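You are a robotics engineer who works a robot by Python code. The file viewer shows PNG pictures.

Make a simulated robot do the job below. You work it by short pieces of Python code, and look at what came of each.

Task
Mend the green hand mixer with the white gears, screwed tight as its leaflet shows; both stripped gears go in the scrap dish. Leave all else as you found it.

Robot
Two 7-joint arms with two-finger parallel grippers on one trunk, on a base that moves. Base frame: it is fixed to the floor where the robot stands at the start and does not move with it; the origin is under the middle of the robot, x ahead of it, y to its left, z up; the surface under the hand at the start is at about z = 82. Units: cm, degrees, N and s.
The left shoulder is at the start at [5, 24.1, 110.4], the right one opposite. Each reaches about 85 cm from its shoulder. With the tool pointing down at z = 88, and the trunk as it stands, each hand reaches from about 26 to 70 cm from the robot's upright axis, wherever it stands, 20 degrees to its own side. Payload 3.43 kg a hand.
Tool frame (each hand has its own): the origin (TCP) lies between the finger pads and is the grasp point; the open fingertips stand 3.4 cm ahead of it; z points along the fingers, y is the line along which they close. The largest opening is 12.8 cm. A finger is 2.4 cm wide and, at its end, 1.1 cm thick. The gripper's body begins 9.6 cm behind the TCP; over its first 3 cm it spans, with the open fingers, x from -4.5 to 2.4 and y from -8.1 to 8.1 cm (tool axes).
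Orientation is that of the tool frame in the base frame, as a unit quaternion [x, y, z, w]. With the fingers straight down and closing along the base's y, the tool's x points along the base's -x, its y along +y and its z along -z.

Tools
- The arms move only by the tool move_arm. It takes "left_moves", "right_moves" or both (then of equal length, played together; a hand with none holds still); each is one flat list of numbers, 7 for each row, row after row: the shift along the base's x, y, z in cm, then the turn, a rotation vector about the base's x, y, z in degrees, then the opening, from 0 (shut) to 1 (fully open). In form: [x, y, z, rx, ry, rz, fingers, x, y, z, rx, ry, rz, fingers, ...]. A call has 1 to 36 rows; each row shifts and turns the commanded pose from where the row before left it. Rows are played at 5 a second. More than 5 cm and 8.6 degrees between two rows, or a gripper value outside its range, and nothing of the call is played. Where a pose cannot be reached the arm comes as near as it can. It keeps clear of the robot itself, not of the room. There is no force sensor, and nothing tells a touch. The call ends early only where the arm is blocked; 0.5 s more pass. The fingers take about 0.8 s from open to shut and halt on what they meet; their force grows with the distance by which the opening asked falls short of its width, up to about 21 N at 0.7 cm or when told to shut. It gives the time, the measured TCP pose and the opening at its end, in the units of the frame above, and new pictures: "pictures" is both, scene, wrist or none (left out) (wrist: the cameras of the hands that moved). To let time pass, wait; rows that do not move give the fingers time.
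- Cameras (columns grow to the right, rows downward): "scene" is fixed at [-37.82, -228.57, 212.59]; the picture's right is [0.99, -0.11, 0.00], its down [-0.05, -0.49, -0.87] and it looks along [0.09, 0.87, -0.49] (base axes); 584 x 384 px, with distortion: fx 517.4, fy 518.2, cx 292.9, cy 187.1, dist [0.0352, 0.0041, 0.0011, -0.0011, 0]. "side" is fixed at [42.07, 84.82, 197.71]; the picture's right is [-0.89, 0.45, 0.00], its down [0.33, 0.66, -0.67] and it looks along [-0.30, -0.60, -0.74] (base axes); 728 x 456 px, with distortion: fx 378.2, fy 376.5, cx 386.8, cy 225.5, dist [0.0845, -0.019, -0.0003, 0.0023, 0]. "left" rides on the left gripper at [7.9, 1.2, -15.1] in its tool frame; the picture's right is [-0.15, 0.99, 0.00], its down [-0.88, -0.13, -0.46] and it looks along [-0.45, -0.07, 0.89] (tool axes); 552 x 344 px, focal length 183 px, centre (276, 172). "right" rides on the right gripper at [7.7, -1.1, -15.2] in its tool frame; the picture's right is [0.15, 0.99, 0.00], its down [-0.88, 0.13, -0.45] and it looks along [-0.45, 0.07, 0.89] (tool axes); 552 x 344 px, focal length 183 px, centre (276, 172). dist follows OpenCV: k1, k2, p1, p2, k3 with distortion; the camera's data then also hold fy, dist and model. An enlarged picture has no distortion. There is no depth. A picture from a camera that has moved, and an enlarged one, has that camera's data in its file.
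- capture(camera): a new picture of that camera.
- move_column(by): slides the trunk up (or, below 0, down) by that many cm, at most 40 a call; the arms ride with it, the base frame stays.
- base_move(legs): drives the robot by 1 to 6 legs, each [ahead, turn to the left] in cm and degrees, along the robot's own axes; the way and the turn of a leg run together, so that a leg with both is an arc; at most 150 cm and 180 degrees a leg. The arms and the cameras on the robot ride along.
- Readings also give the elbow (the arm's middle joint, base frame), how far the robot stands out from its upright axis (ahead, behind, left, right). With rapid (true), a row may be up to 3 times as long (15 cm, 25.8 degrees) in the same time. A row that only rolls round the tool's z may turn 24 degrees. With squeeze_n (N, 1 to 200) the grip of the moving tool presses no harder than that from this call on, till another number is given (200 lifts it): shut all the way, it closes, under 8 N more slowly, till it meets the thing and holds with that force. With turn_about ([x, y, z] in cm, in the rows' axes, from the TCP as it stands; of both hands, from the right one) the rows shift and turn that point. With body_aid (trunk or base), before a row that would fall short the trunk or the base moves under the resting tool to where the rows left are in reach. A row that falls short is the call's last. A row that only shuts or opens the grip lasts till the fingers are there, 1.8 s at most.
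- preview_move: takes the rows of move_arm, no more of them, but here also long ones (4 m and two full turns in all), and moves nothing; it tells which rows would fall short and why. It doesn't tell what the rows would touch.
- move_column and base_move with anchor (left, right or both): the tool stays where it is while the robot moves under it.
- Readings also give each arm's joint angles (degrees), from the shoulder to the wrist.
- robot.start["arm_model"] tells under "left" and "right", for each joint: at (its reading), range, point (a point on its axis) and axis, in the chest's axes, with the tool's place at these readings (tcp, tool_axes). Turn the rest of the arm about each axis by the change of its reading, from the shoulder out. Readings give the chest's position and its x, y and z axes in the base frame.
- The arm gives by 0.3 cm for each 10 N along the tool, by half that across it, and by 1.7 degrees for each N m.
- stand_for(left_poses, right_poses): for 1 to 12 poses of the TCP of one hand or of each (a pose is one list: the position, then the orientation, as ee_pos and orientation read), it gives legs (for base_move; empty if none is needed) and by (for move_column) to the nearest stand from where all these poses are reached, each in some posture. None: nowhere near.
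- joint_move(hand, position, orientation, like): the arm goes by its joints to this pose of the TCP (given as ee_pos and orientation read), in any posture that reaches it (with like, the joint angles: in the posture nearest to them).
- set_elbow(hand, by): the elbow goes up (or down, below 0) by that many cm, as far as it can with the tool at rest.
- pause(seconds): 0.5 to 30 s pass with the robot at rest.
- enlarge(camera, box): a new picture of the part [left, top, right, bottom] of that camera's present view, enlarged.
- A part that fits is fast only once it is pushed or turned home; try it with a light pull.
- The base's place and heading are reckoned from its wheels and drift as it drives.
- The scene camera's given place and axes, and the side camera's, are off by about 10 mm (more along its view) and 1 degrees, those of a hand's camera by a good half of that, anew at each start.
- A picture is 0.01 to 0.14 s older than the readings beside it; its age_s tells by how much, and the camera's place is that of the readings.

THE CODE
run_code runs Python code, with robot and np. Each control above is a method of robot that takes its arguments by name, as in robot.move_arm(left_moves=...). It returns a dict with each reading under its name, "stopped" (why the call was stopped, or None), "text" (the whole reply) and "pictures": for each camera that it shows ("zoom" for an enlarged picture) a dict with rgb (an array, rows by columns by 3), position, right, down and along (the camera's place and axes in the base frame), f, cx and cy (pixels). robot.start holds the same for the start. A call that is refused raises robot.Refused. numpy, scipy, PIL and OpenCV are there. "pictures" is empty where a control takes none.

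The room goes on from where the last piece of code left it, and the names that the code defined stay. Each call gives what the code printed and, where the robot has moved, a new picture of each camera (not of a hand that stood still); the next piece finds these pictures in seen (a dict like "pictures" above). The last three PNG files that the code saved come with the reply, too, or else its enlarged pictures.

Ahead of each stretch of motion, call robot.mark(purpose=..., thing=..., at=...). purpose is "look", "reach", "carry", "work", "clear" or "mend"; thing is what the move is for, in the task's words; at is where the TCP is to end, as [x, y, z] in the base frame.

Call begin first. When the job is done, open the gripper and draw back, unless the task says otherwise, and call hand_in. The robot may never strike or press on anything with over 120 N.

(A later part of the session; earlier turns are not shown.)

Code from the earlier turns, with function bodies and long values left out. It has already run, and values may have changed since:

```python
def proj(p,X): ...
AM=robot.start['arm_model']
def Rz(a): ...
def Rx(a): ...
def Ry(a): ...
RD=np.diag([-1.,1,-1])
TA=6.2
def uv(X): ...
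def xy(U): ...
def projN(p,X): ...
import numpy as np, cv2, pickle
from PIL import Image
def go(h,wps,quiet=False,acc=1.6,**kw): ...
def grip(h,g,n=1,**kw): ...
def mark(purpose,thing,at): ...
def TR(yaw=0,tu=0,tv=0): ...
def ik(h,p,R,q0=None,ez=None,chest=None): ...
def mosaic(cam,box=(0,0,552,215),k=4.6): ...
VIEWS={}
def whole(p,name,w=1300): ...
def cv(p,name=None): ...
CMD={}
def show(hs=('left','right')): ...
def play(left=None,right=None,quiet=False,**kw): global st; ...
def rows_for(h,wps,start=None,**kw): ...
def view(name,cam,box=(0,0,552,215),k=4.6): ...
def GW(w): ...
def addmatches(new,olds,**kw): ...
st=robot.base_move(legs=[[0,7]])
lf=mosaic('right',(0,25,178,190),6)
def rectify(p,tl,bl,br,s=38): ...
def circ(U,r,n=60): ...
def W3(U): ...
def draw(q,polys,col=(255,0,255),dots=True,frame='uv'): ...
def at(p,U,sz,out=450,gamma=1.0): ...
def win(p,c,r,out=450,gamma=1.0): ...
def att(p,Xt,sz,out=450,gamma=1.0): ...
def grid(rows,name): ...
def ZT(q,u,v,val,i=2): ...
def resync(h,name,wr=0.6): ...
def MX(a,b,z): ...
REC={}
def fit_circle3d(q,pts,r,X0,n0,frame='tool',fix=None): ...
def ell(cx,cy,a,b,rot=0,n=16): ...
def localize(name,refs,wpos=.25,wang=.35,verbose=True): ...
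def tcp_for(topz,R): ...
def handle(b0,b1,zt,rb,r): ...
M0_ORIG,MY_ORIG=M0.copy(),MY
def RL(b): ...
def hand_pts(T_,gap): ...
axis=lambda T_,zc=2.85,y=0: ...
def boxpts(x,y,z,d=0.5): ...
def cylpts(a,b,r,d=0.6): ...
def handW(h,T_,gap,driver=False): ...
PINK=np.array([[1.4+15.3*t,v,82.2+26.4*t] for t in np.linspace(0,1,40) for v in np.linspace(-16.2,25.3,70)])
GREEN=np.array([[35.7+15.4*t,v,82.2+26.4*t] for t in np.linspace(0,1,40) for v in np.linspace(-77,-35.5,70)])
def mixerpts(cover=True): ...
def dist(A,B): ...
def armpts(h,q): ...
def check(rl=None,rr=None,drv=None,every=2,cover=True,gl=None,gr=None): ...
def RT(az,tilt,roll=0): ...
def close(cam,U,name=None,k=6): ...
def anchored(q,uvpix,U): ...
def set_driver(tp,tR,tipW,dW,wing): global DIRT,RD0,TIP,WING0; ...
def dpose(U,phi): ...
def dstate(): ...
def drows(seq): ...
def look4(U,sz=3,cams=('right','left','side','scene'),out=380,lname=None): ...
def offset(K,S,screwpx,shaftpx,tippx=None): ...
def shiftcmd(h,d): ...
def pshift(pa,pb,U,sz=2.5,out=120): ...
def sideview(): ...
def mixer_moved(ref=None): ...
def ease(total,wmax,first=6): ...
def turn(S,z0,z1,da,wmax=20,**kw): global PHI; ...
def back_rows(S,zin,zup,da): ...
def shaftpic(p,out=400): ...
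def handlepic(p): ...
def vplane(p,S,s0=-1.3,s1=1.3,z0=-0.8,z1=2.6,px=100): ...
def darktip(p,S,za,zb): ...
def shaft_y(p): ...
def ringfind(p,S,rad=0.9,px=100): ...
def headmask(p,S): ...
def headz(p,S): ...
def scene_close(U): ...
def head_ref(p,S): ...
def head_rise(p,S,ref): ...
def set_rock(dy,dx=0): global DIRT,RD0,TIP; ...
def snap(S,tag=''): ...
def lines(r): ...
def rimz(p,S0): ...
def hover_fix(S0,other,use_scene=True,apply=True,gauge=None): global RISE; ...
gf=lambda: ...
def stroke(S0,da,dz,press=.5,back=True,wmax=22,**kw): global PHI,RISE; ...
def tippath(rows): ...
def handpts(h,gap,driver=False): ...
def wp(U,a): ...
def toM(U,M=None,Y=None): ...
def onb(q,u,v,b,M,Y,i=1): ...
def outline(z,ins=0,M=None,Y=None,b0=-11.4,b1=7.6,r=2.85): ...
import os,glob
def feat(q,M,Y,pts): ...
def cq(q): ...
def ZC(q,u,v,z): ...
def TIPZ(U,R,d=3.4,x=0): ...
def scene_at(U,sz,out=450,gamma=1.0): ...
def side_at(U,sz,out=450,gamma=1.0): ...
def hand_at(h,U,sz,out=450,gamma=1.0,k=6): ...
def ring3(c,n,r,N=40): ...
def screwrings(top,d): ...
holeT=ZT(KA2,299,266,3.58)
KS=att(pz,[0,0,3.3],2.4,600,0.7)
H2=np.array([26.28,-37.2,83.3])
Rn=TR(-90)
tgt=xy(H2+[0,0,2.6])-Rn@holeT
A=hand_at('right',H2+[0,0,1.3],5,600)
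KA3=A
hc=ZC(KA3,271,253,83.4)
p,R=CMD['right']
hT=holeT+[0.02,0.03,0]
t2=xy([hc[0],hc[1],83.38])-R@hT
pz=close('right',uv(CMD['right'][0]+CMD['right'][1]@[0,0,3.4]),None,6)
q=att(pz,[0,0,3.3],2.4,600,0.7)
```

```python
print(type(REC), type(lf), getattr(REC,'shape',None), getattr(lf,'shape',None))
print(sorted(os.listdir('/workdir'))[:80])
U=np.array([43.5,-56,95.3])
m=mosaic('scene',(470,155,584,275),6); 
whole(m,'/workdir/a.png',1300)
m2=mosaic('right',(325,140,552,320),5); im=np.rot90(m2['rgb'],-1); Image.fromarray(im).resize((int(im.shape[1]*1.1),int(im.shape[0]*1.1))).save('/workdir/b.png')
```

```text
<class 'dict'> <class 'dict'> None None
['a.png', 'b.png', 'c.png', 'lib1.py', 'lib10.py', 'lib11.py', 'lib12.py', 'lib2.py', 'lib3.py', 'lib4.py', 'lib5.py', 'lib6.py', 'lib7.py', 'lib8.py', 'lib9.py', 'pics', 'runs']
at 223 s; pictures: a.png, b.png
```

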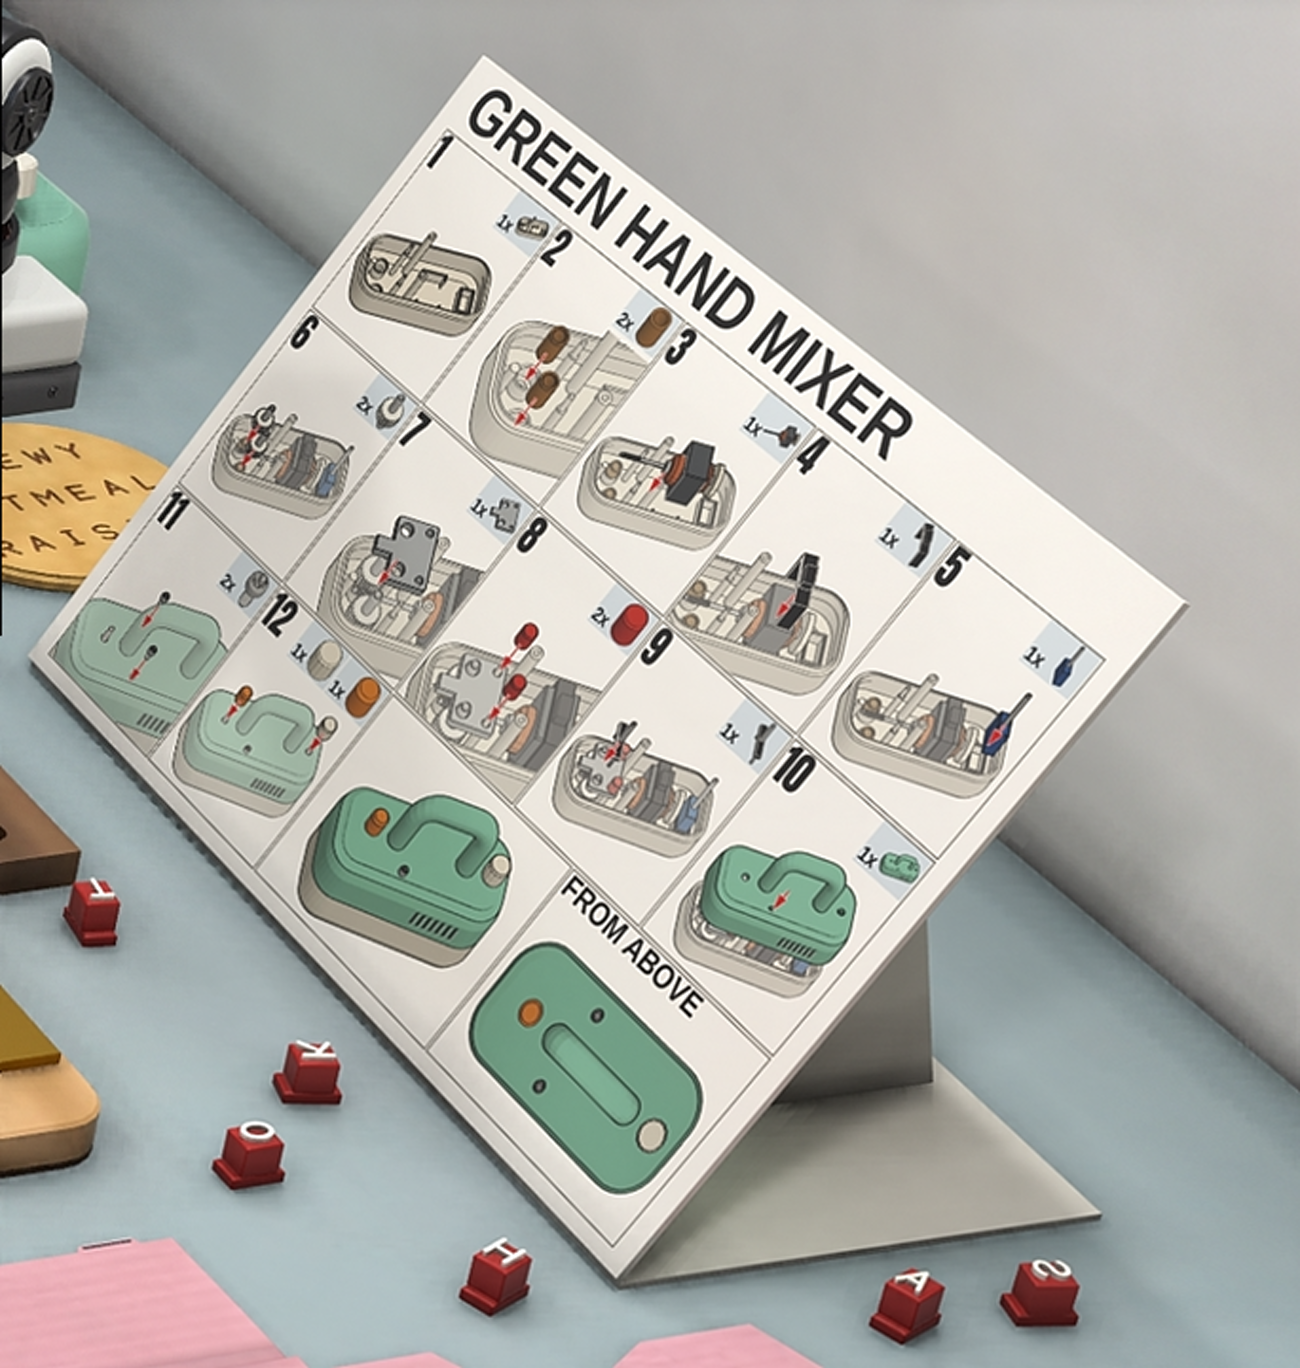

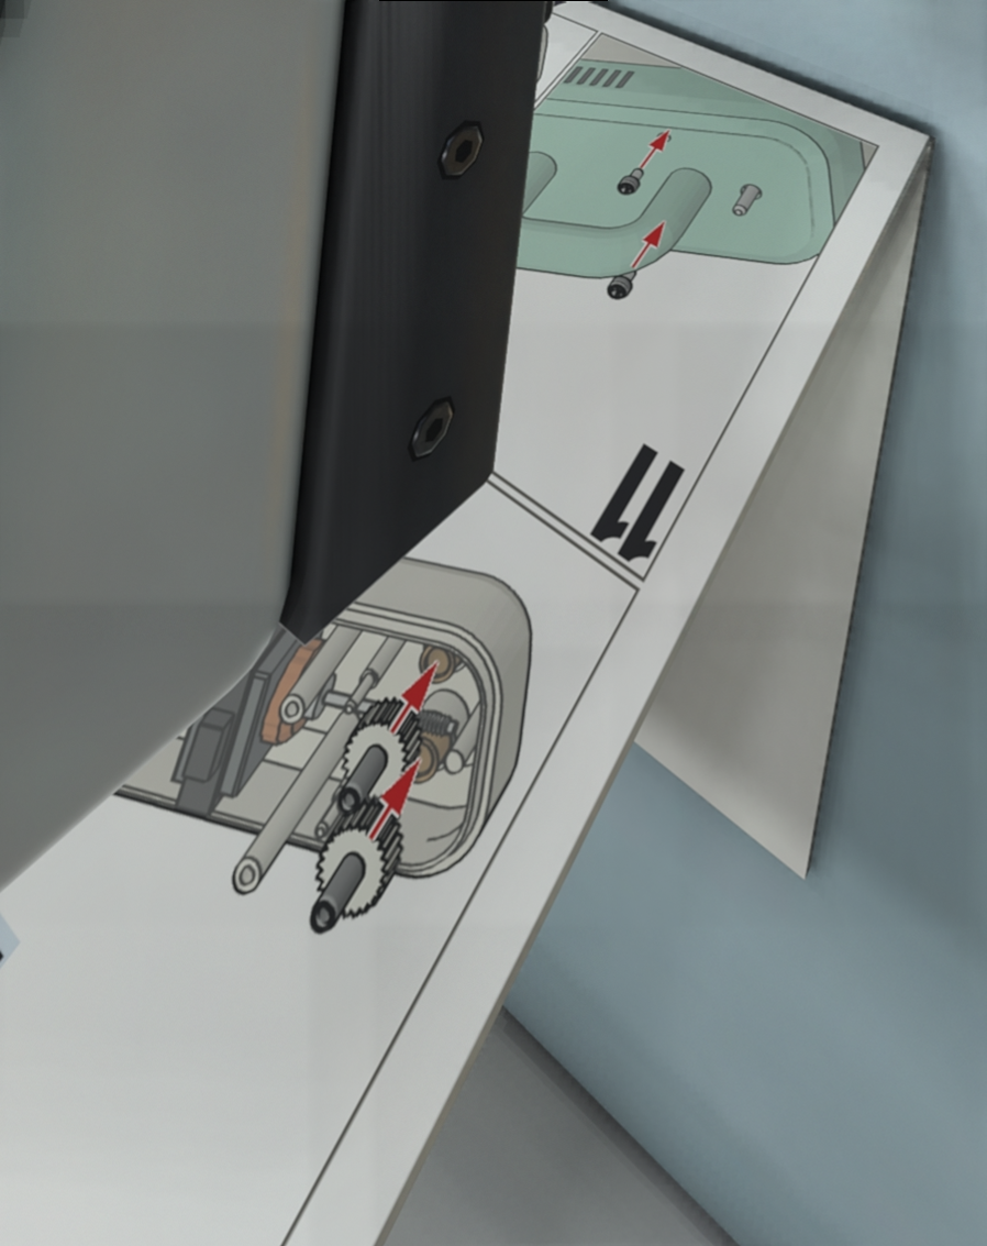

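```python
M0=np.array([46.40,-2.88,89.2]); MY=0.8
RLH=TR(90+MY,50); pLH=xy(MX(0,-2.7,93.6))-RLH@[0,0,1.7]
pl0,Rl0=CMD['left']
rl=rows_for('left',[dict(p=pLH-RLH@[0,0,4.5]+Rz(TA)@[0,5,1],R=RLH,b=3),dict(p=pLH-RLH@[0,0,3.6],v=3)])
RW_=TR(-90+MY); p,R=CMD['right']; pW_=TIPZ(MX(0,-9.04,93.0),RW_)
rr=rows_for('right',[dict(p=p+[0,0,4],b=2),dict(p=pW_+Rz(TA)@[-4,-6,1],R=RW_,g=GW(3.6),b=4),dict(p=pW_,v=3)])
print(len(rl),len(rr)); q=check(rl=rl,rr=rr,every=2)
for h_,T_ in (('left',(pLH,RLH)),):
    print(ik(h_,*T_,q['left']))
qL=ik('left',pLH,RLH,q['left'])[0]
for nm,b_,z_ in (('white',-9.04,89.15),('orange',4.2,89.3)):
    T_=(TIPZ(MX(0,b_,z_),RW_),RW_); qR=ik('right',*T_,q['right'])[0]
    print(nm,dist(np.vstack([handW('left',(pLH,RLH),2.0),armpts('left',qL)]),np.vstack([handW('right',T_,3.6),armpts('right',qR)])))
print(dist(PINK,np.vstack([handW('left',(pLH,RLH),2.0),armpts('left',qL)])))
```

```text
10 12
0 L [ 42.  24. 100.] R [ 26. -37.  88.] L-R 41.8 leaflets 14.6 7.9 mixer 20.7 25.7 q7 136 -61
2 L [ 42.  17. 100.] R [ 28. -35.  92.] L-R 31.3 leaflets 11.4 7.0 mixer 15.1 22.3 q7 153 -57
4 L [42.  9. 99.] R [ 33. -29.  94.] L-R 16.7 leaflets 8.8 6.5 mixer 8.2 15.5 q7 172 -50
6 L [42.  1. 99.] R [ 38. -23.  96.] L-R 4.1 leaflets 1.0 10.8 mixer 3.0 10.2 q7 172 -46
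8 L [42. -4. 97.] R [ 43. -17.  97.] L-R 2.5 leaflets 0.4 14.3 mixer 1.8 3.7 q7 172 -45
10 L [42. -6. 97.] R [ 46. -13.  97.] L-R 2.7 leaflets 0.4 14.3 mixer 1.7 1.4 q7 172 -46
11 L [42. -6. 97.] R [ 47. -12.  96.] L-R 1.8 leaflets 0.4 13.9 mixer 1.7 1.4 q7 172 -46
(array([ 69.62, -20.96, -91.32,  58.24,  21.6 , -70.11, 169.97]), 0.0, array([ 14.12,  21.38, 113.03]), 55.2)
white 1.7
orange 1.1
0.1
at 223 s; pictures: none, as the robot has not moved
```

```python
qR={}
for nm,b_,z_ in (('white',-9.04,89.15),('orange',4.2,89.3)):
    T_=(TIPZ(MX(0,b_,z_),RW_),RW_); q_=ik('right',*T_,[97,29,-111,70,-78,76,-41])[0]; qR[nm]=np.vstack([handW('right',T_,3.6),armpts('right',q_)])
for az in (130,145,160,180):
  for tl in (45,55,65):
    for roll in (-90,90,0):
        R_=RT(az,tl,roll); p_=xy(MX(0,-2.7,94.4))-R_@[0,0,2.2]
        q0=np.array(st['left_joint angles'],float)
        if (Rz(-TA)@R_[:,0])[1]>0.2 : q0[6]=-30
        if roll==0: q0[6]=60
        q_,e_,el_,d_=ik('left',p_,R_,q0,ez=123)
        Hn=np.vstack([handW('left',(p_,R_),0.0 if az<180 else 2),armpts('left',q_)])
        print(az,tl,roll,'camdir',(Rz(-TA)@R_[:,0]).round(1),q_.round(0),'e',e_,'el',el_.round(0),'d',d_,'pink',dist(PINK,Hn),'R',dist(Hn,qR['white']),dist(Hn,qR['orange']))
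```

```text
130 45 -90 camdir [0.8 0.6 0. ] [  92.   -6. -114.   63.   96.  -24.  -81.] e 0.0 el [ 17.  30. 123.] d 54.1 pink 7.3 R 0.1 0.1
130 45 90 camdir [-0.8 -0.6  0. ] [  92.   -6. -114.   63.   96.  -24.   99.] e 0.0 el [ 17.  30. 123.] d 54.1 pink 7.3 R 0.1 0.1
130 45 0 camdir [ 0.5 -0.5  0.7] [ 58.  -9. -58.  62.  50. -58. 172.] e 0.23 el [ 13.  28. 108.] d 54.4 pink 0.1 R 0.5 0.1
130 55 -90 camdir [0.8 0.6 0. ] [  92.   -3. -121.   70.   68.   -9.  -51.] e 0.0 el [ 16.  32. 123.] d 52.4 pink 6.5 R 0.5 0.0
130 55 90 camdir [-0.8 -0.6  0. ] [  92.   -3. -121.   69.   68.   -9.  129.] e 0.0 el [ 16.  32. 123.] d 52.4 pink 6.5 R 0.5 0.0
130 55 0 camdir [ 0.4 -0.4  0.8] [ 54.  -3. -61.  68.  52. -45. 172.] e 0.25 el [ 11.  31. 106.] d 52.7 pink 0.2 R 2.0 0.1
130 65 -90 camdir [0.8 0.6 0. ] [  91.   -3. -128.   72.  -43.  -12.   61.] e 0.01 el [ 16.  32. 122.] d 51.7 pink 4.6 R 2.6 0.0
130 65 90 camdir [-0.8 -0.6  0. ] [  82.    3. -112.   72.   10.   -8.  172.] e 0.05 el [ 15.  35. 118.] d 51.7 pink 2.4 R 2.6 0.0
130 65 0 camdir [ 0.3 -0.3  0.9] [ 53.   3. -69.  71.  57. -28. 172.] e 0.28 el [ 10.  34. 105.] d 52.1 pink 0.1 R 3.5 0.1
145 45 -90 camdir [0.6 0.8 0. ] [  92.   -8. -113.   69.   64.  -33.  -38.] e 0.0 el [ 17.  29. 123.] d 52.7 pink 7.2 R 0.1 0.1
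145 45 90 camdir [-0.6 -0.8  0. ] [  92.   -8. -113.   69.   64.  -33.  142.] e 0.0 el [ 17.  29. 123.] d 52.7 pink 7.2 R 0.1 0.1
145 45 0 camdir [ 0.6 -0.4  0.7] [ 110.  -22. -147.   66.  160.   -5.  172.] e 0.81 el [ 15.  22. 131.] d 53.5 pink 9.6 R 1.1 0.1
145 55 -90 camdir [0.6 0.8 0. ] [  92.   -6. -119.   76.   33.  -27.   -7.] e 0.0 el [ 17.  30. 123.] d 50.7 pink 5.3 R 0.8 0.1
145 55 90 camdir [-0.6 -0.8  0. ] [  91.   -5. -118.   76.   33.  -28.  172.] e 0.0 el [ 17.  30. 123.] d 50.7 pink 5.2 R 0.8 0.1
145 55 0 camdir [ 0.5 -0.3  0.8] [ 32. -22. -34.  75.   9. -58. 172.] e 0.17 el [  4.  20. 100.] d 50.8 pink 0.2 R 2.5 0.1
145 65 -90 camdir [0.6 0.8 0. ] [  92.   -7. -128.   78.   -1.  -31.   30.] e 0.0 el [ 17.  30. 123.] d 49.8 pink 3.0 R 2.8 0.0
145 65 90 camdir [-0.6 -0.8  0. ] [  76.    1. -105.   78.    9.  -32.  172.] e 0.08 el [ 15.  34. 115.] d 49.8 pink 0.4 R 2.8 0.0
145 65 0 camdir [ 0.3 -0.2  0.9] [ 27. -17. -37.  78.  12. -45. 172.] e 0.16 el [ 2. 22. 97.] d 49.9 pink 0.1 R 3.4 0.1
160 45 -90 camdir [0.3 0.9 0. ] [  92.  -14. -113.   68.   54.  -45.  -16.] e 0.0 el [ 16.  26. 123.] d 52.8 pink 6.8 R 0.2 0.1
160 45 90 camdir [-0.3 -0.9  0. ] [  92.  -14. -113.   68.   54.  -45.  164.] e 0.0 el [ 16.  26. 123.] d 52.8 pink 6.8 R 0.2 0.1
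160 45 0 camdir [ 0.7 -0.2  0.7] [ 108.  -20. -147.   65.  164.   -2.  172.] e 2.72 el [ 15.  23. 130.] d 53.6 pink 7.4 R 1.7 0.1
160 55 -90 camdir [0.3 0.9 0. ] [  92.  -13. -119.   75.   33.  -44.    6.] e 0.0 el [ 17.  26. 123.] d 50.9 pink 3.8 R 1.3 0.1
160 55 90 camdir [-0.3 -0.9  0. ] [  82.   -8. -106.   75.   28.  -50.  172.] e 0.05 el [ 16.  28. 118.] d 50.9 pink 2.5 R 1.3 0.1
160 55 0 camdir [ 0.5 -0.2  0.8] [ 106.  -18. -147.   73.  164.   17.  170.] e 2.51 el [ 16.  24. 129.] d 51.4 pink 3.8 R 3.2 0.1
160 65 -90 camdir [0.3 0.9 0. ] [  92.  -15. -128.   78.   15.  -48.   28.] e 0.0 el [ 16.  25. 123.] d 50.0 pink 1.4 R 3.4 0.2
160 65 90 camdir [-0.3 -0.9  0. ] [ 68.  -5. -97.  78.   4. -53. 172.] e 0.1 el [ 14.  30. 111.] d 50.0 pink 0.2 R 3.4 0.2
160 65 0 camdir [ 0.4 -0.1  0.9] [ 29. -17. -50.  77. 164.  48.  30.] e 0.18 el [ 3. 21. 98.] d 50.2 pink 0.2 R 3.6 0.4
180 45 -90 camdir [0. 1. 0.] [  86.  -23. -107.   58.   48.  -64.   -4.] e 0.1 el [ 16.  21. 120.] d 55.4 pink 5.0 R 0.2 1.7
180 45 90 camdir [ 0. -1.  0.] [  82.  -23. -102.   57.   43.  -67.  172.] e 0.06 el [ 15.  21. 119.] d 55.6 pink 3.5 R 0.2 0.7
180 45 0 camdir [ 0.7 -0.   0.7] [ 101.  -16. -146.   64.  164.    6.  172.] e 6.43 el [ 16.  25. 127.] d 53.9 pink 6.3 R 0.3 0.2
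180 55 -90 camdir [0. 1. 0.] [  86.  -23. -114.   63.   36.  -65.   10.] e 0.08 el [ 16.  21. 120.] d 54.0 pink 2.5 R 1.6 2.0
180 55 90 camdir [ 0. -1.  0.] [ 68. -20. -91.  63.  15. -72. 172.] e 0.1 el [ 14.  22. 112.] d 54.2 pink 0.2 R 1.6 2.0
180 55 0 camdir [ 0.6 -0.   0.8] [ 44. -23. -63.  65. 164.  72.  59.] e 0.43 el [  8.  19. 104.] d 53.6 pink 0.1 R 1.5 0.6
180 65 -90 camdir [0. 1. 0.] [  81.  -23. -117.   66.   21.  -69.   19.] e 0.12 el [ 15.  21. 118.] d 53.5 pink 0.2 R 2.0 2.2
180 65 90 camdir [-0. -1.  0.] [ 57. -18. -86.  65.  -8. -72. 172.] e 0.13 el [ 12.  22. 107.] d 53.6 pink 0.1 R 2.0 2.2
180 65 0 camdir [ 0.4 -0.   0.9] [ 51. -19. -80.  64. 164.  71.  77.] e 0.09 el [ 10.  21. 105.] d 53.7 pink 0.1 R 2.5 2.7
at 223 s; pictures: none, as the robot has not moved
```

```python
RLH=Rz(TA+MY)@Ry(-15)@Rx(-30)@Rz(90)@RD; pLH=xy(MX(0,-2.2,93.6))-RLH@[0,0,1.7]
RW_=Rz(TA+MY)@Rx(27)@Rz(-90)@RD
print(Rz(-TA)@RLH[:,2],Rz(-TA)@RW_[:,2],Rz(-TA)@RW_[:,0])
def knobpose(U,R,corner=0.15,xo=0.1):
    """TCP for a pinch on an upright round thing whose foot's middle is U; the lowest finger corner stays `corner` above the foot; the thing's axis meets the fingertips' edge at tool x=xo"""
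    sx=R[2,0]; low=-1.05*np.sign(sx); dz=corner+(xo-low)*sx
    return xy(np.array(U,float)+[0,0,dz])-R@np.array([xo,0,3.4])
pWg=knobpose(MX(0,-9.04,90.15),RW_,0.2,-0.35); print(uv(pWg))
rl=rows_for('left',[dict(p=pLH-RLH@[0,0,5.5]+Rz(TA)@[0,2,0],R=RLH,b=3),dict(p=pLH-RLH@[0,0,3.3],v=3)])
p,R=CMD['right']; pW_=pWg+[0,0,2.4]+Rz(TA)@[0,-.6,0]
rr=rows_for('right',[dict(p=p+[0,0,4],b=2),dict(p=pW_+Rz(TA)@[-3,-4,2],R=RW_,g=GW(3.6),b=4),dict(p=pW_,v=3)])
print(len(rl),len(rr)); q=check(rl=rl,rr=rr,every=2)
qL=ik('left',pLH,RLH,q['left']); qW=ik('right',pWg,RW_,q['right']); print(qL,qW)
HL_=np.vstack([handW('left',(pLH,RLH),2.0),armpts('left',qL[0])]); HR_=np.vstack([handW('right',(pWg+[0,0,2],RW_),3.6),armpts('right',qW[0])])
print(dist(HL_,HR_),dist(PINK,HL_),dist(GREEN,HR_))
```

```text
[ 0.23 -0.5  -0.84] [-0.01  0.45 -0.89] [-0.01  0.89  0.45]
[ 46.54 -13.15  93.86]
9 11
0 L [ 42.  24. 100.] R [ 26. -37.  88.] L-R 42.3 leaflets 15.0 7.9 mixer 20.7 25.7 q7 133 -61
2 L [ 43.  17. 100.] R [ 29. -34.  92.] L-R 35.1 leaflets 13.5 6.7 mixer 14.6 21.6 q7 133 -61
4 L [ 44.   9. 100.] R [ 34. -28.  94.] L-R 25.1 leaflets 10.4 6.7 mixer 8.0 14.5 q7 132 -61
6 L [45.  1. 99.] R [ 39. -22.  97.] L-R 15.5 leaflets 6.4 7.6 mixer 2.7 8.2 q7 127 -64
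8 L [45. -3. 98.] R [ 44. -17.  98.] L-R 8.4 leaflets 5.2 8.9 mixer 1.2 3.5 q7 124 -68
10 L [45. -3. 98.] R [ 47. -14.  96.] L-R 5.8 leaflets 5.2 9.7 mixer 1.2 1.4 q7 124 -68
(array([ 79.93, -15.88, -88.  ,  34.29,  98.07, -55.68, 118.75]), 0.0, array([ 15.9 ,  24.38, 117.86]), 59.5) (array([  89.14,   52.41, -104.18,   71.69,  -59.83,   63.8 ,  -68.82]), 0.0, array([ 20.74, -37.21, 122.12]), 51.8)
3.5 3.4 9.6
at 223 s; pictures: none, as the robot has not moved
```

```python
RLH=Rz(TA+MY)@Ry(-17)@Rx(-30)@Rz(90)@RD; pLH=xy(MX(0,-2.2,93.6))-RLH@[0,0,1.7]
rl=rows_for('left',[dict(p=pLH-RLH@[0,0,5.5]+Rz(TA)@[0,2,0],R=RLH,b=3),dict(p=pLH-RLH@[0,0,3.6],v=3)])
mark('reach','handle (left) and white knob (right) of the green mixer',pWg)
play(left=rl,right=rr)
vl=view('c4l','left',box=(150,20,400,260),k=4.6); vr=view('c4r','right',box=(150,20,400,260),k=4.6)
KL=at(cq(vl),MX(0,-3,91),16,800); KR=at(cq(vr),MX(0,-8,90),10,800)
bar=[cylpts(MX(0,-4.4,93.6),MX(0,-.4,93.6),1.02,.8)]
grid([[draw(KL,bar+[circ(MX(-2.9,0,88.82),.3,12),circ(MX(2.9,0,88.82),.3,12)]),draw(KR,[circ(MX(0,-9.04,91.65),1.05,24),circ(MX(-2.9,0,88.82),.3,12),circ(MX(2.9,0,88.82),.3,12)])]],'/workdir/a.png')
grid([[scene_at(MX(0,-5,90),19,700),side_at(MX(0,-5,90),19,700)]],'/workdir/b.png')
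```

```text
left cmd [45.05 -2.45 97.99] read-cmd [ 0.09  0.21 -0.02] [-0.15  0.25  0.04] gap 4.17 q [83, -7, -88, 50, 95, -55, 128] elb [ 16.  29. 119.]
right cmd [ 46.54 -13.75  96.26] read-cmd [-0.08 -0.04 -0.04] [-0.12  0.09  0.27] gap 3.55 q [95, 53, -109, 72, -56, 65, -69] elb [ 21. -37. 124.]
t 225.5 chest [-14.21   3.76 122.9 ]
at 225 s; pictures: scene, right, left, side, a.png, b.png
```

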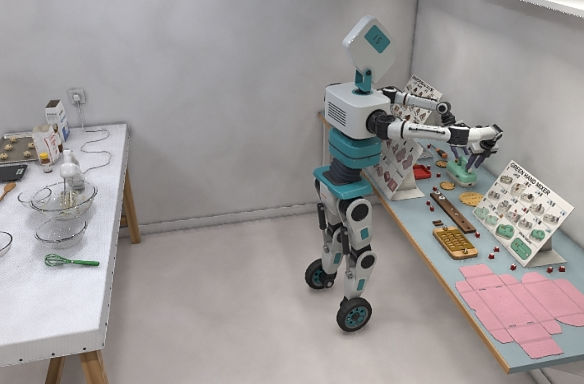

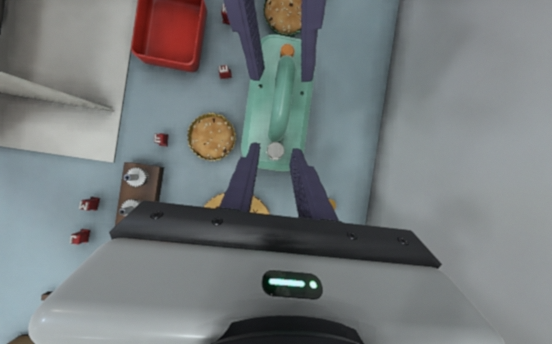

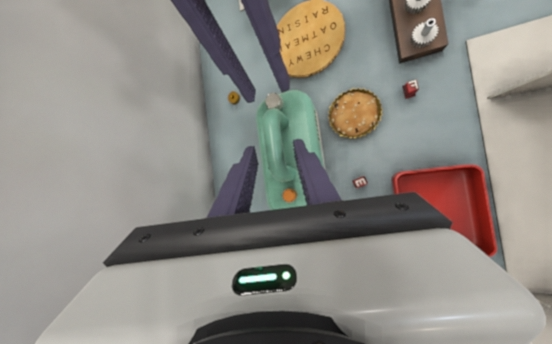

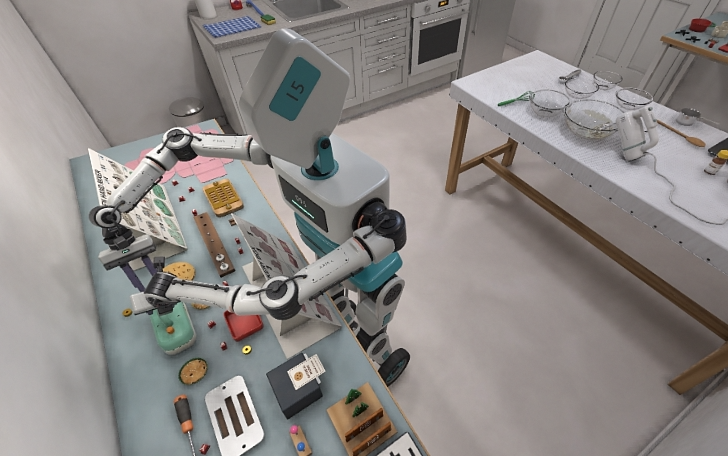

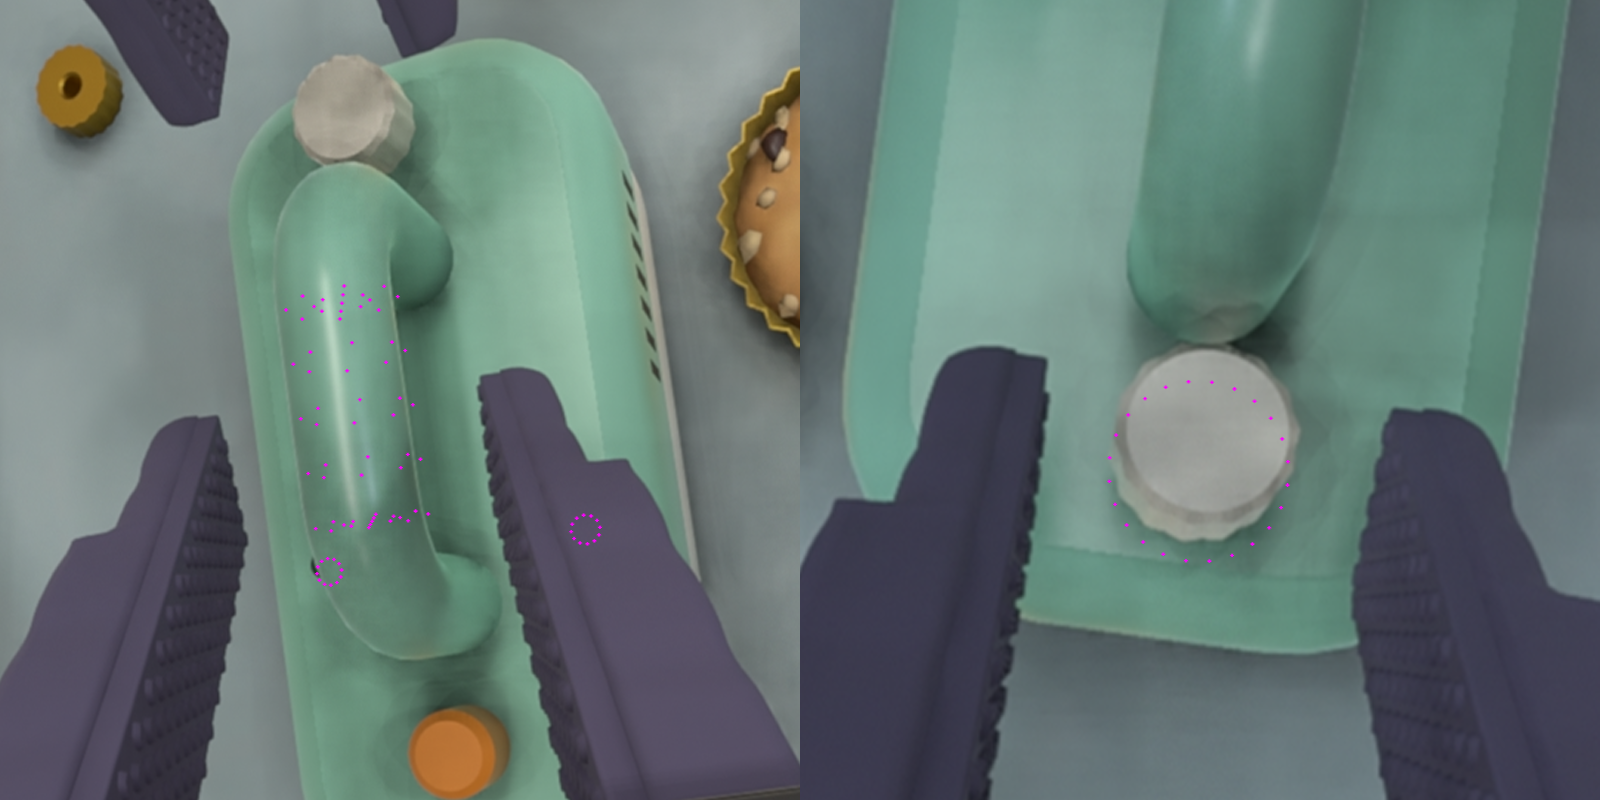

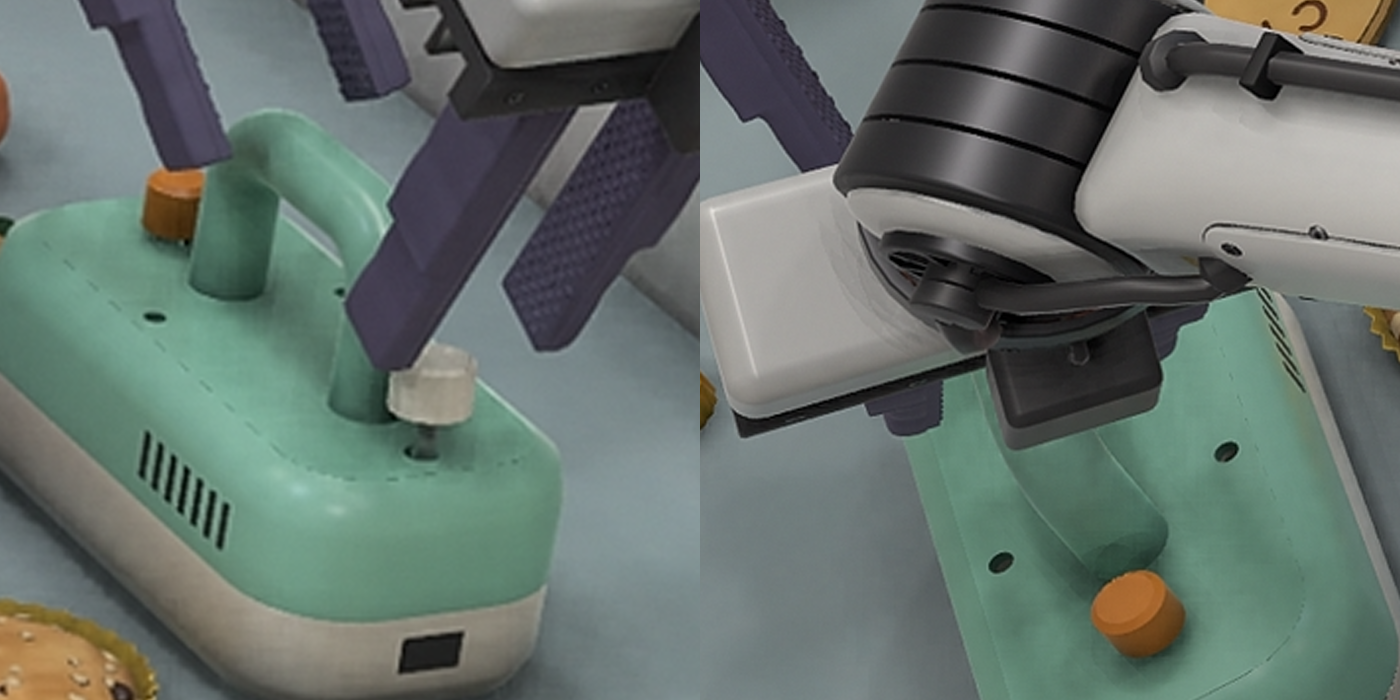

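```python
def topview(p,C,r=1.6,px=200,Y=0):
    g=np.arange(-r,r,1/px); A_,B_=np.meshgrid(g,-g); X=np.stack([A_,B_,0*A_],-1)@Rz(Y).T+np.array(C,float); a,b=projN(cv(p),W3(X))
    return {'rgb':cv2.remap(p['rgb'],(a-.5).astype(np.float32),(b-.5).astype(np.float32),cv2.INTER_CUBIC)}
ims=[]
Uk=np.r_[(M0_ORIG+Rz(MY_ORIG)@[0,-9.04,0])[:2],90.2]
for n_ in ('R1','R2','R3','R4','R5'):
    v_=VIEWS[n_]; c=cv(v_); d=(xy(Uk)-c['position']); print(n_,round(v_['t']),uv(c['position'])-Uk,round(c['f']/np.linalg.norm(d)))
    ims.append(topview(v_,Uk,1.6,130,MY_ORIG))
pk_=cq(close('right',MX(0,-8.6,91.5),None,6))
ims.append(topview(pk_,MX(0.12,-8.6,91.5),1.6,130,MY))
grid([ims[:3],ims[3:]],'/workdir/a.png')
```

```text
R1 23 [-29.13   1.46  48.31] 15
R2 26 [-1.58  8.38 26.26] 30
R3 28 [-1.86  7.79 18.52] 42
R4 28 [-1.86  7.78 18.5 ] 42
R5 30 [-2.08  7.74 19.34] 40
at 225 s; pictures: a.png
```

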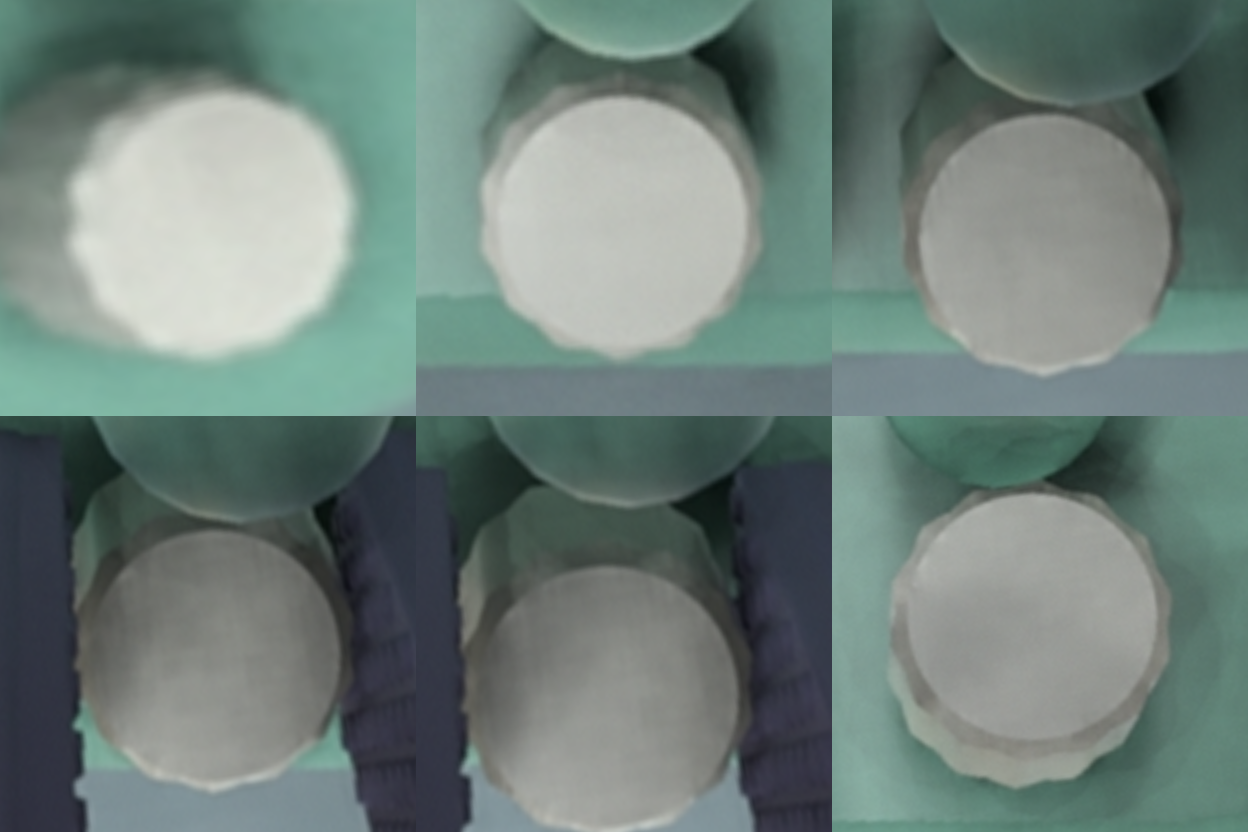

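```python
for nm,px_,z_ in (('barL',(1163-800,5),93.6),('barR',(1367-800,5),93.6),('knobtop',(409,431),91.65),('end',(380,641),87.62),('topedge',(380,566),88.82)):
    print(nm,toM(ZC(KR,*px_,z_)))
KR2=at(cq(vr),MX(0,0,89),10,800); grid([[KR2,at(cq(close('left',MX(0,-2.4,93.6),None,5)),MX(0,-2.4,93.6),6,800)]],'/workdir/a.png')
KL2=at(cq(close('left',MX(0,-2.4,93.6),None,5)),MX(0,-2.4,93.6),6,800)
```

```text
barL [-1.15 -4.38 93.6 ]
barR [ 1.01 -4.04 93.6 ]
knobtop [ 0.05 -8.56 91.65]
end [  0.3  -11.01  87.62]
topedge [  0.09 -10.04  88.82]
at 225 s; pictures: a.png
```

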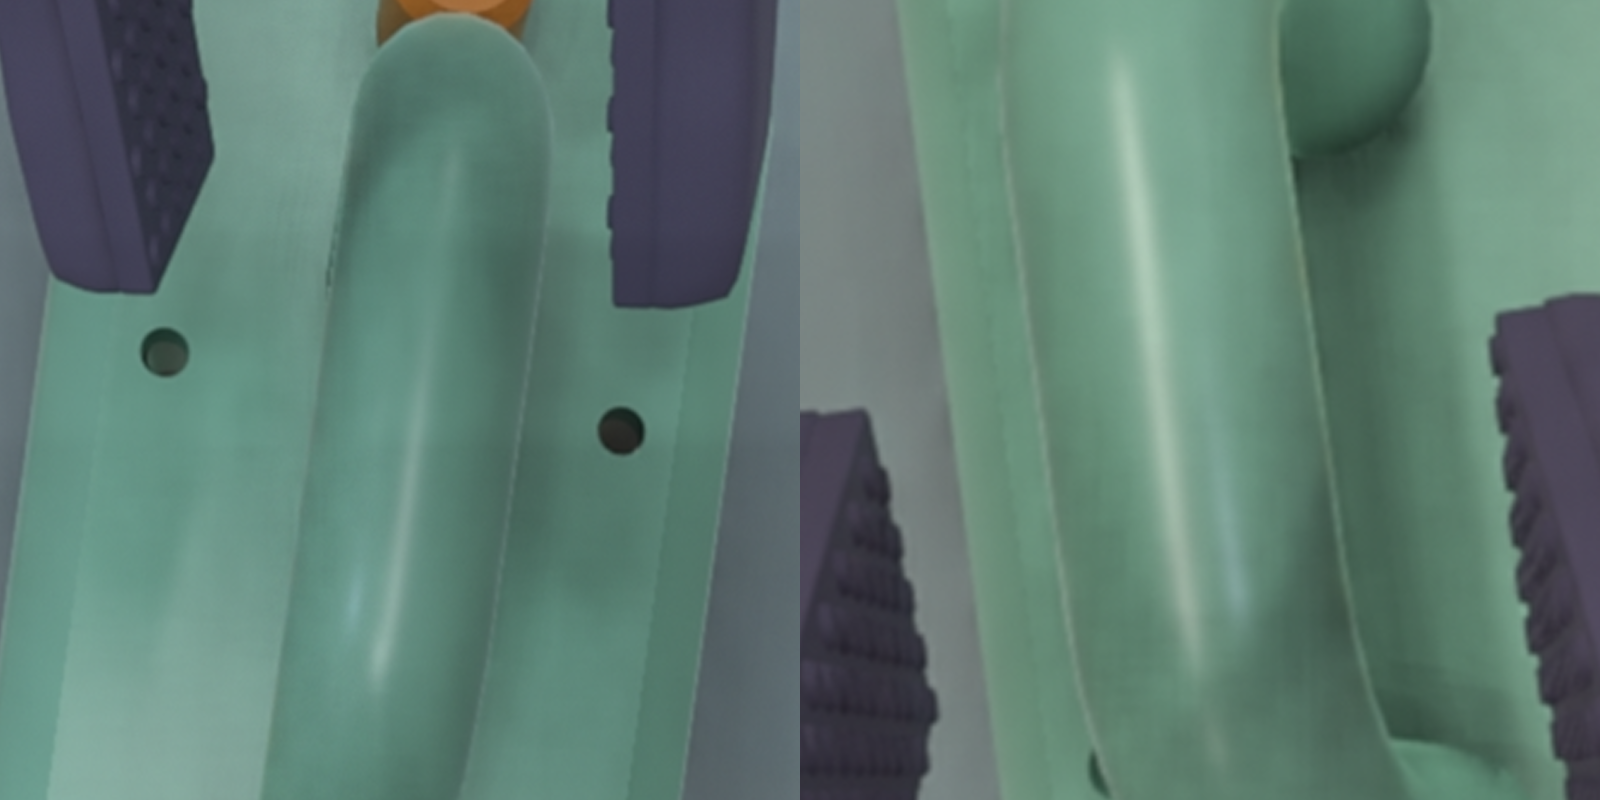

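```python
hn=ZC(KR2,165,352,88.82); hf=ZC(KR2,621,431,88.82); print(hn,hf,np.linalg.norm(hf-hn),np.degrees(np.arctan2(*(hf-hn)[[1,0]])))
bl=[toM(ZC(KL2,(a+b)/2-800,y,93.6)) for a,b,y in ((1012,1292,200),(1035,1309,400),(1063,1341,580))]; print(bl)
da=np.mean([b[0] for b in bl])
pLH=xy(MX(da,-2.2,93.6))-RLH@[0,0,1.7]
MR=np.r_[((hn+hf)/2)[:2],89.2]
def MXR(a,b,z): return np.r_[(MR+Rz(MY)@[a,b,0])[:2],z]
print(toM(ZC(KR,409,431,91.65),MR,MY))
pWg=knobpose(MX(0.03,-8.70,90.2),RW_,0.2,-0.35)
rl=rows_for('left',[dict(p=pLH,v=1.5)]); rr=rows_for('right',[dict(p=pWg,v=1.2)])
play(left=rl,right=rr,quiet=True)
grip('left',0,squeeze_n=200,quiet=True)
mark('work','handle of the green mixer, held down',pLH-[0,0,.25])
play(left=[[0,0,-.25,0,0,0,0]],quiet=True)
grip('right',0,squeeze_n=5,quiet=True); show()
KR=hand_at('right',MX(0,-8.8,91),7,700); KL=hand_at('left',MX(0,-8.8,90.5),7,700)
grid([[KR,KL],[scene_at(MX(0,-5,87),19,700),scene_at(MX(0,-9,90),7,700)]],'/workdir/a.png')
```

```text
[43.42 -2.74 88.82] [49.25 -2.68 88.82] 5.825474029153074 0.5814008671951215
[array([ 0.16, -3.97, 93.6 ]), array([ 0.22, -2.44, 93.6 ]), array([ 0.18, -1.06, 93.6 ])]
[ 0.12 -8.73 91.65]
left cmd [46.18 -4.23 94.76] read-cmd [0.01 0.05 0.1 ] [-0.16  0.1   0.08] gap 1.92 q [79, -14, -87, 38, 95, -54, 121] elb [ 16.  25. 117.]
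right cmd [ 46.57 -12.81  93.91] read-cmd [-0.02 -0.06  0.01] [ 0.05 -0.05  0.16] gap 2.18 q [92, 52, -109, 72, -57, 62, -70] elb [ 21. -37. 123.]
t 229.5 chest [-14.25   3.76 122.91]
at 229 s; pictures: scene, right, left, side, a.png
```

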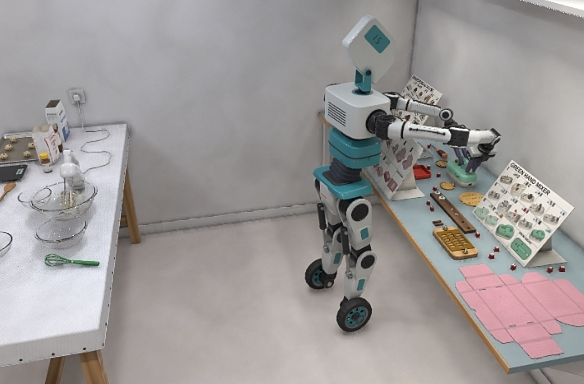

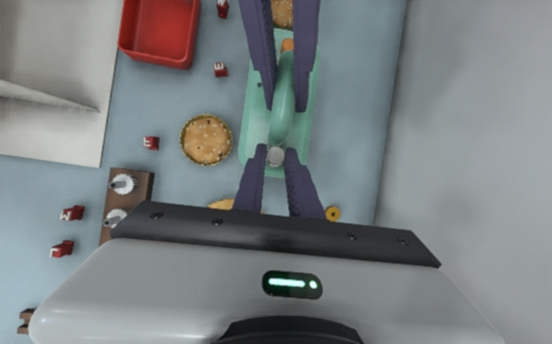

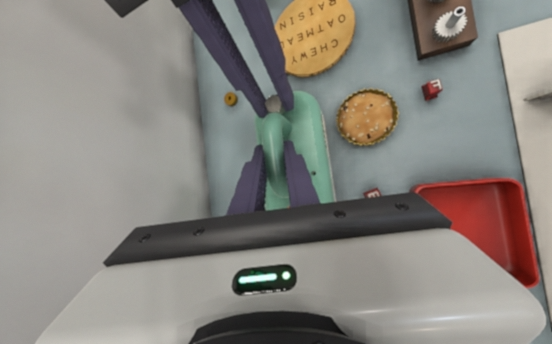

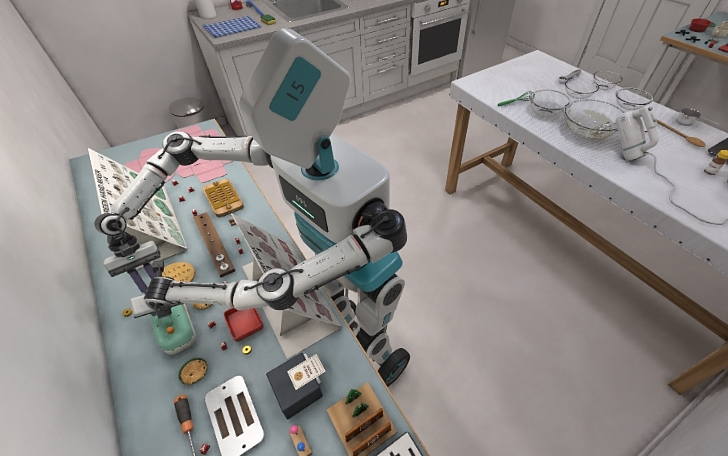

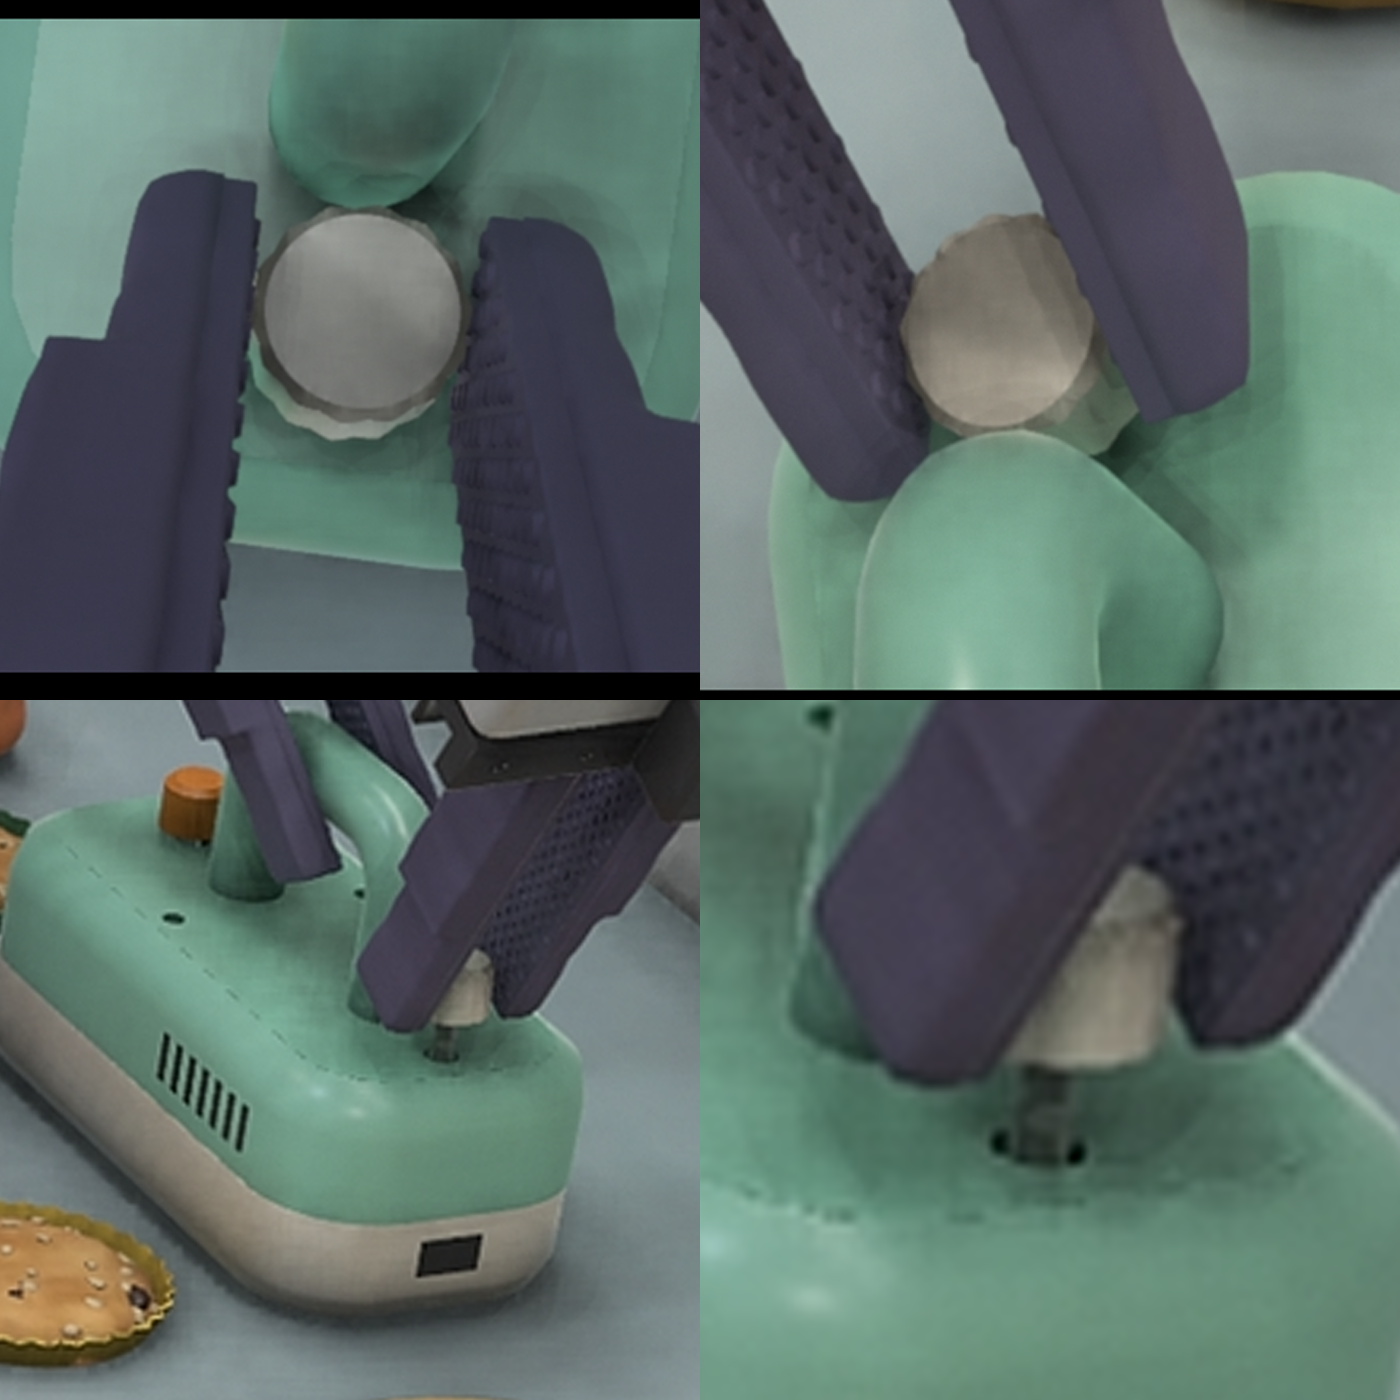

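```python
pk_=cq(close('right',MX(0,-8.6,91.5),None,6)); KR=at(pk_,MX(0,-8.7,91),3.6,700,0.8)
top=ZC(KR,*np.array(proj(KR,xy(ZC(hand_at('right',MX(0,-8.8,91),7,700),363,309,91.7)))),91.7); print(toM(top,MR,MY))
ims=[]
for tl in (0,6):
    d=Rz(MY)@np.array([0,-np.sin(np.radians(tl)),-np.cos(np.radians(tl))])
    ims.append(draw(KR,[ring3(top,d,.95,50),ring3(top+.15*d,d,1.1,50),ring3(top+1.5*d,d,1.1,50)]))
grid([ims],'/workdir/a.png')
KR2=hand_at('right',MX(-2.9,0,88.82),3,400); print(toM(ZC(KR2,200,200,88.82),MR,MY))
grid([[KR2,topview(pk_,top-[0,0,.15],1.6,130,MY)]],'/workdir/b.png')
```

```text
[ 0.09 -8.61 91.7 ]
[-2.84 -0.17 88.82]
at 229 s; pictures: a.png, b.png
```

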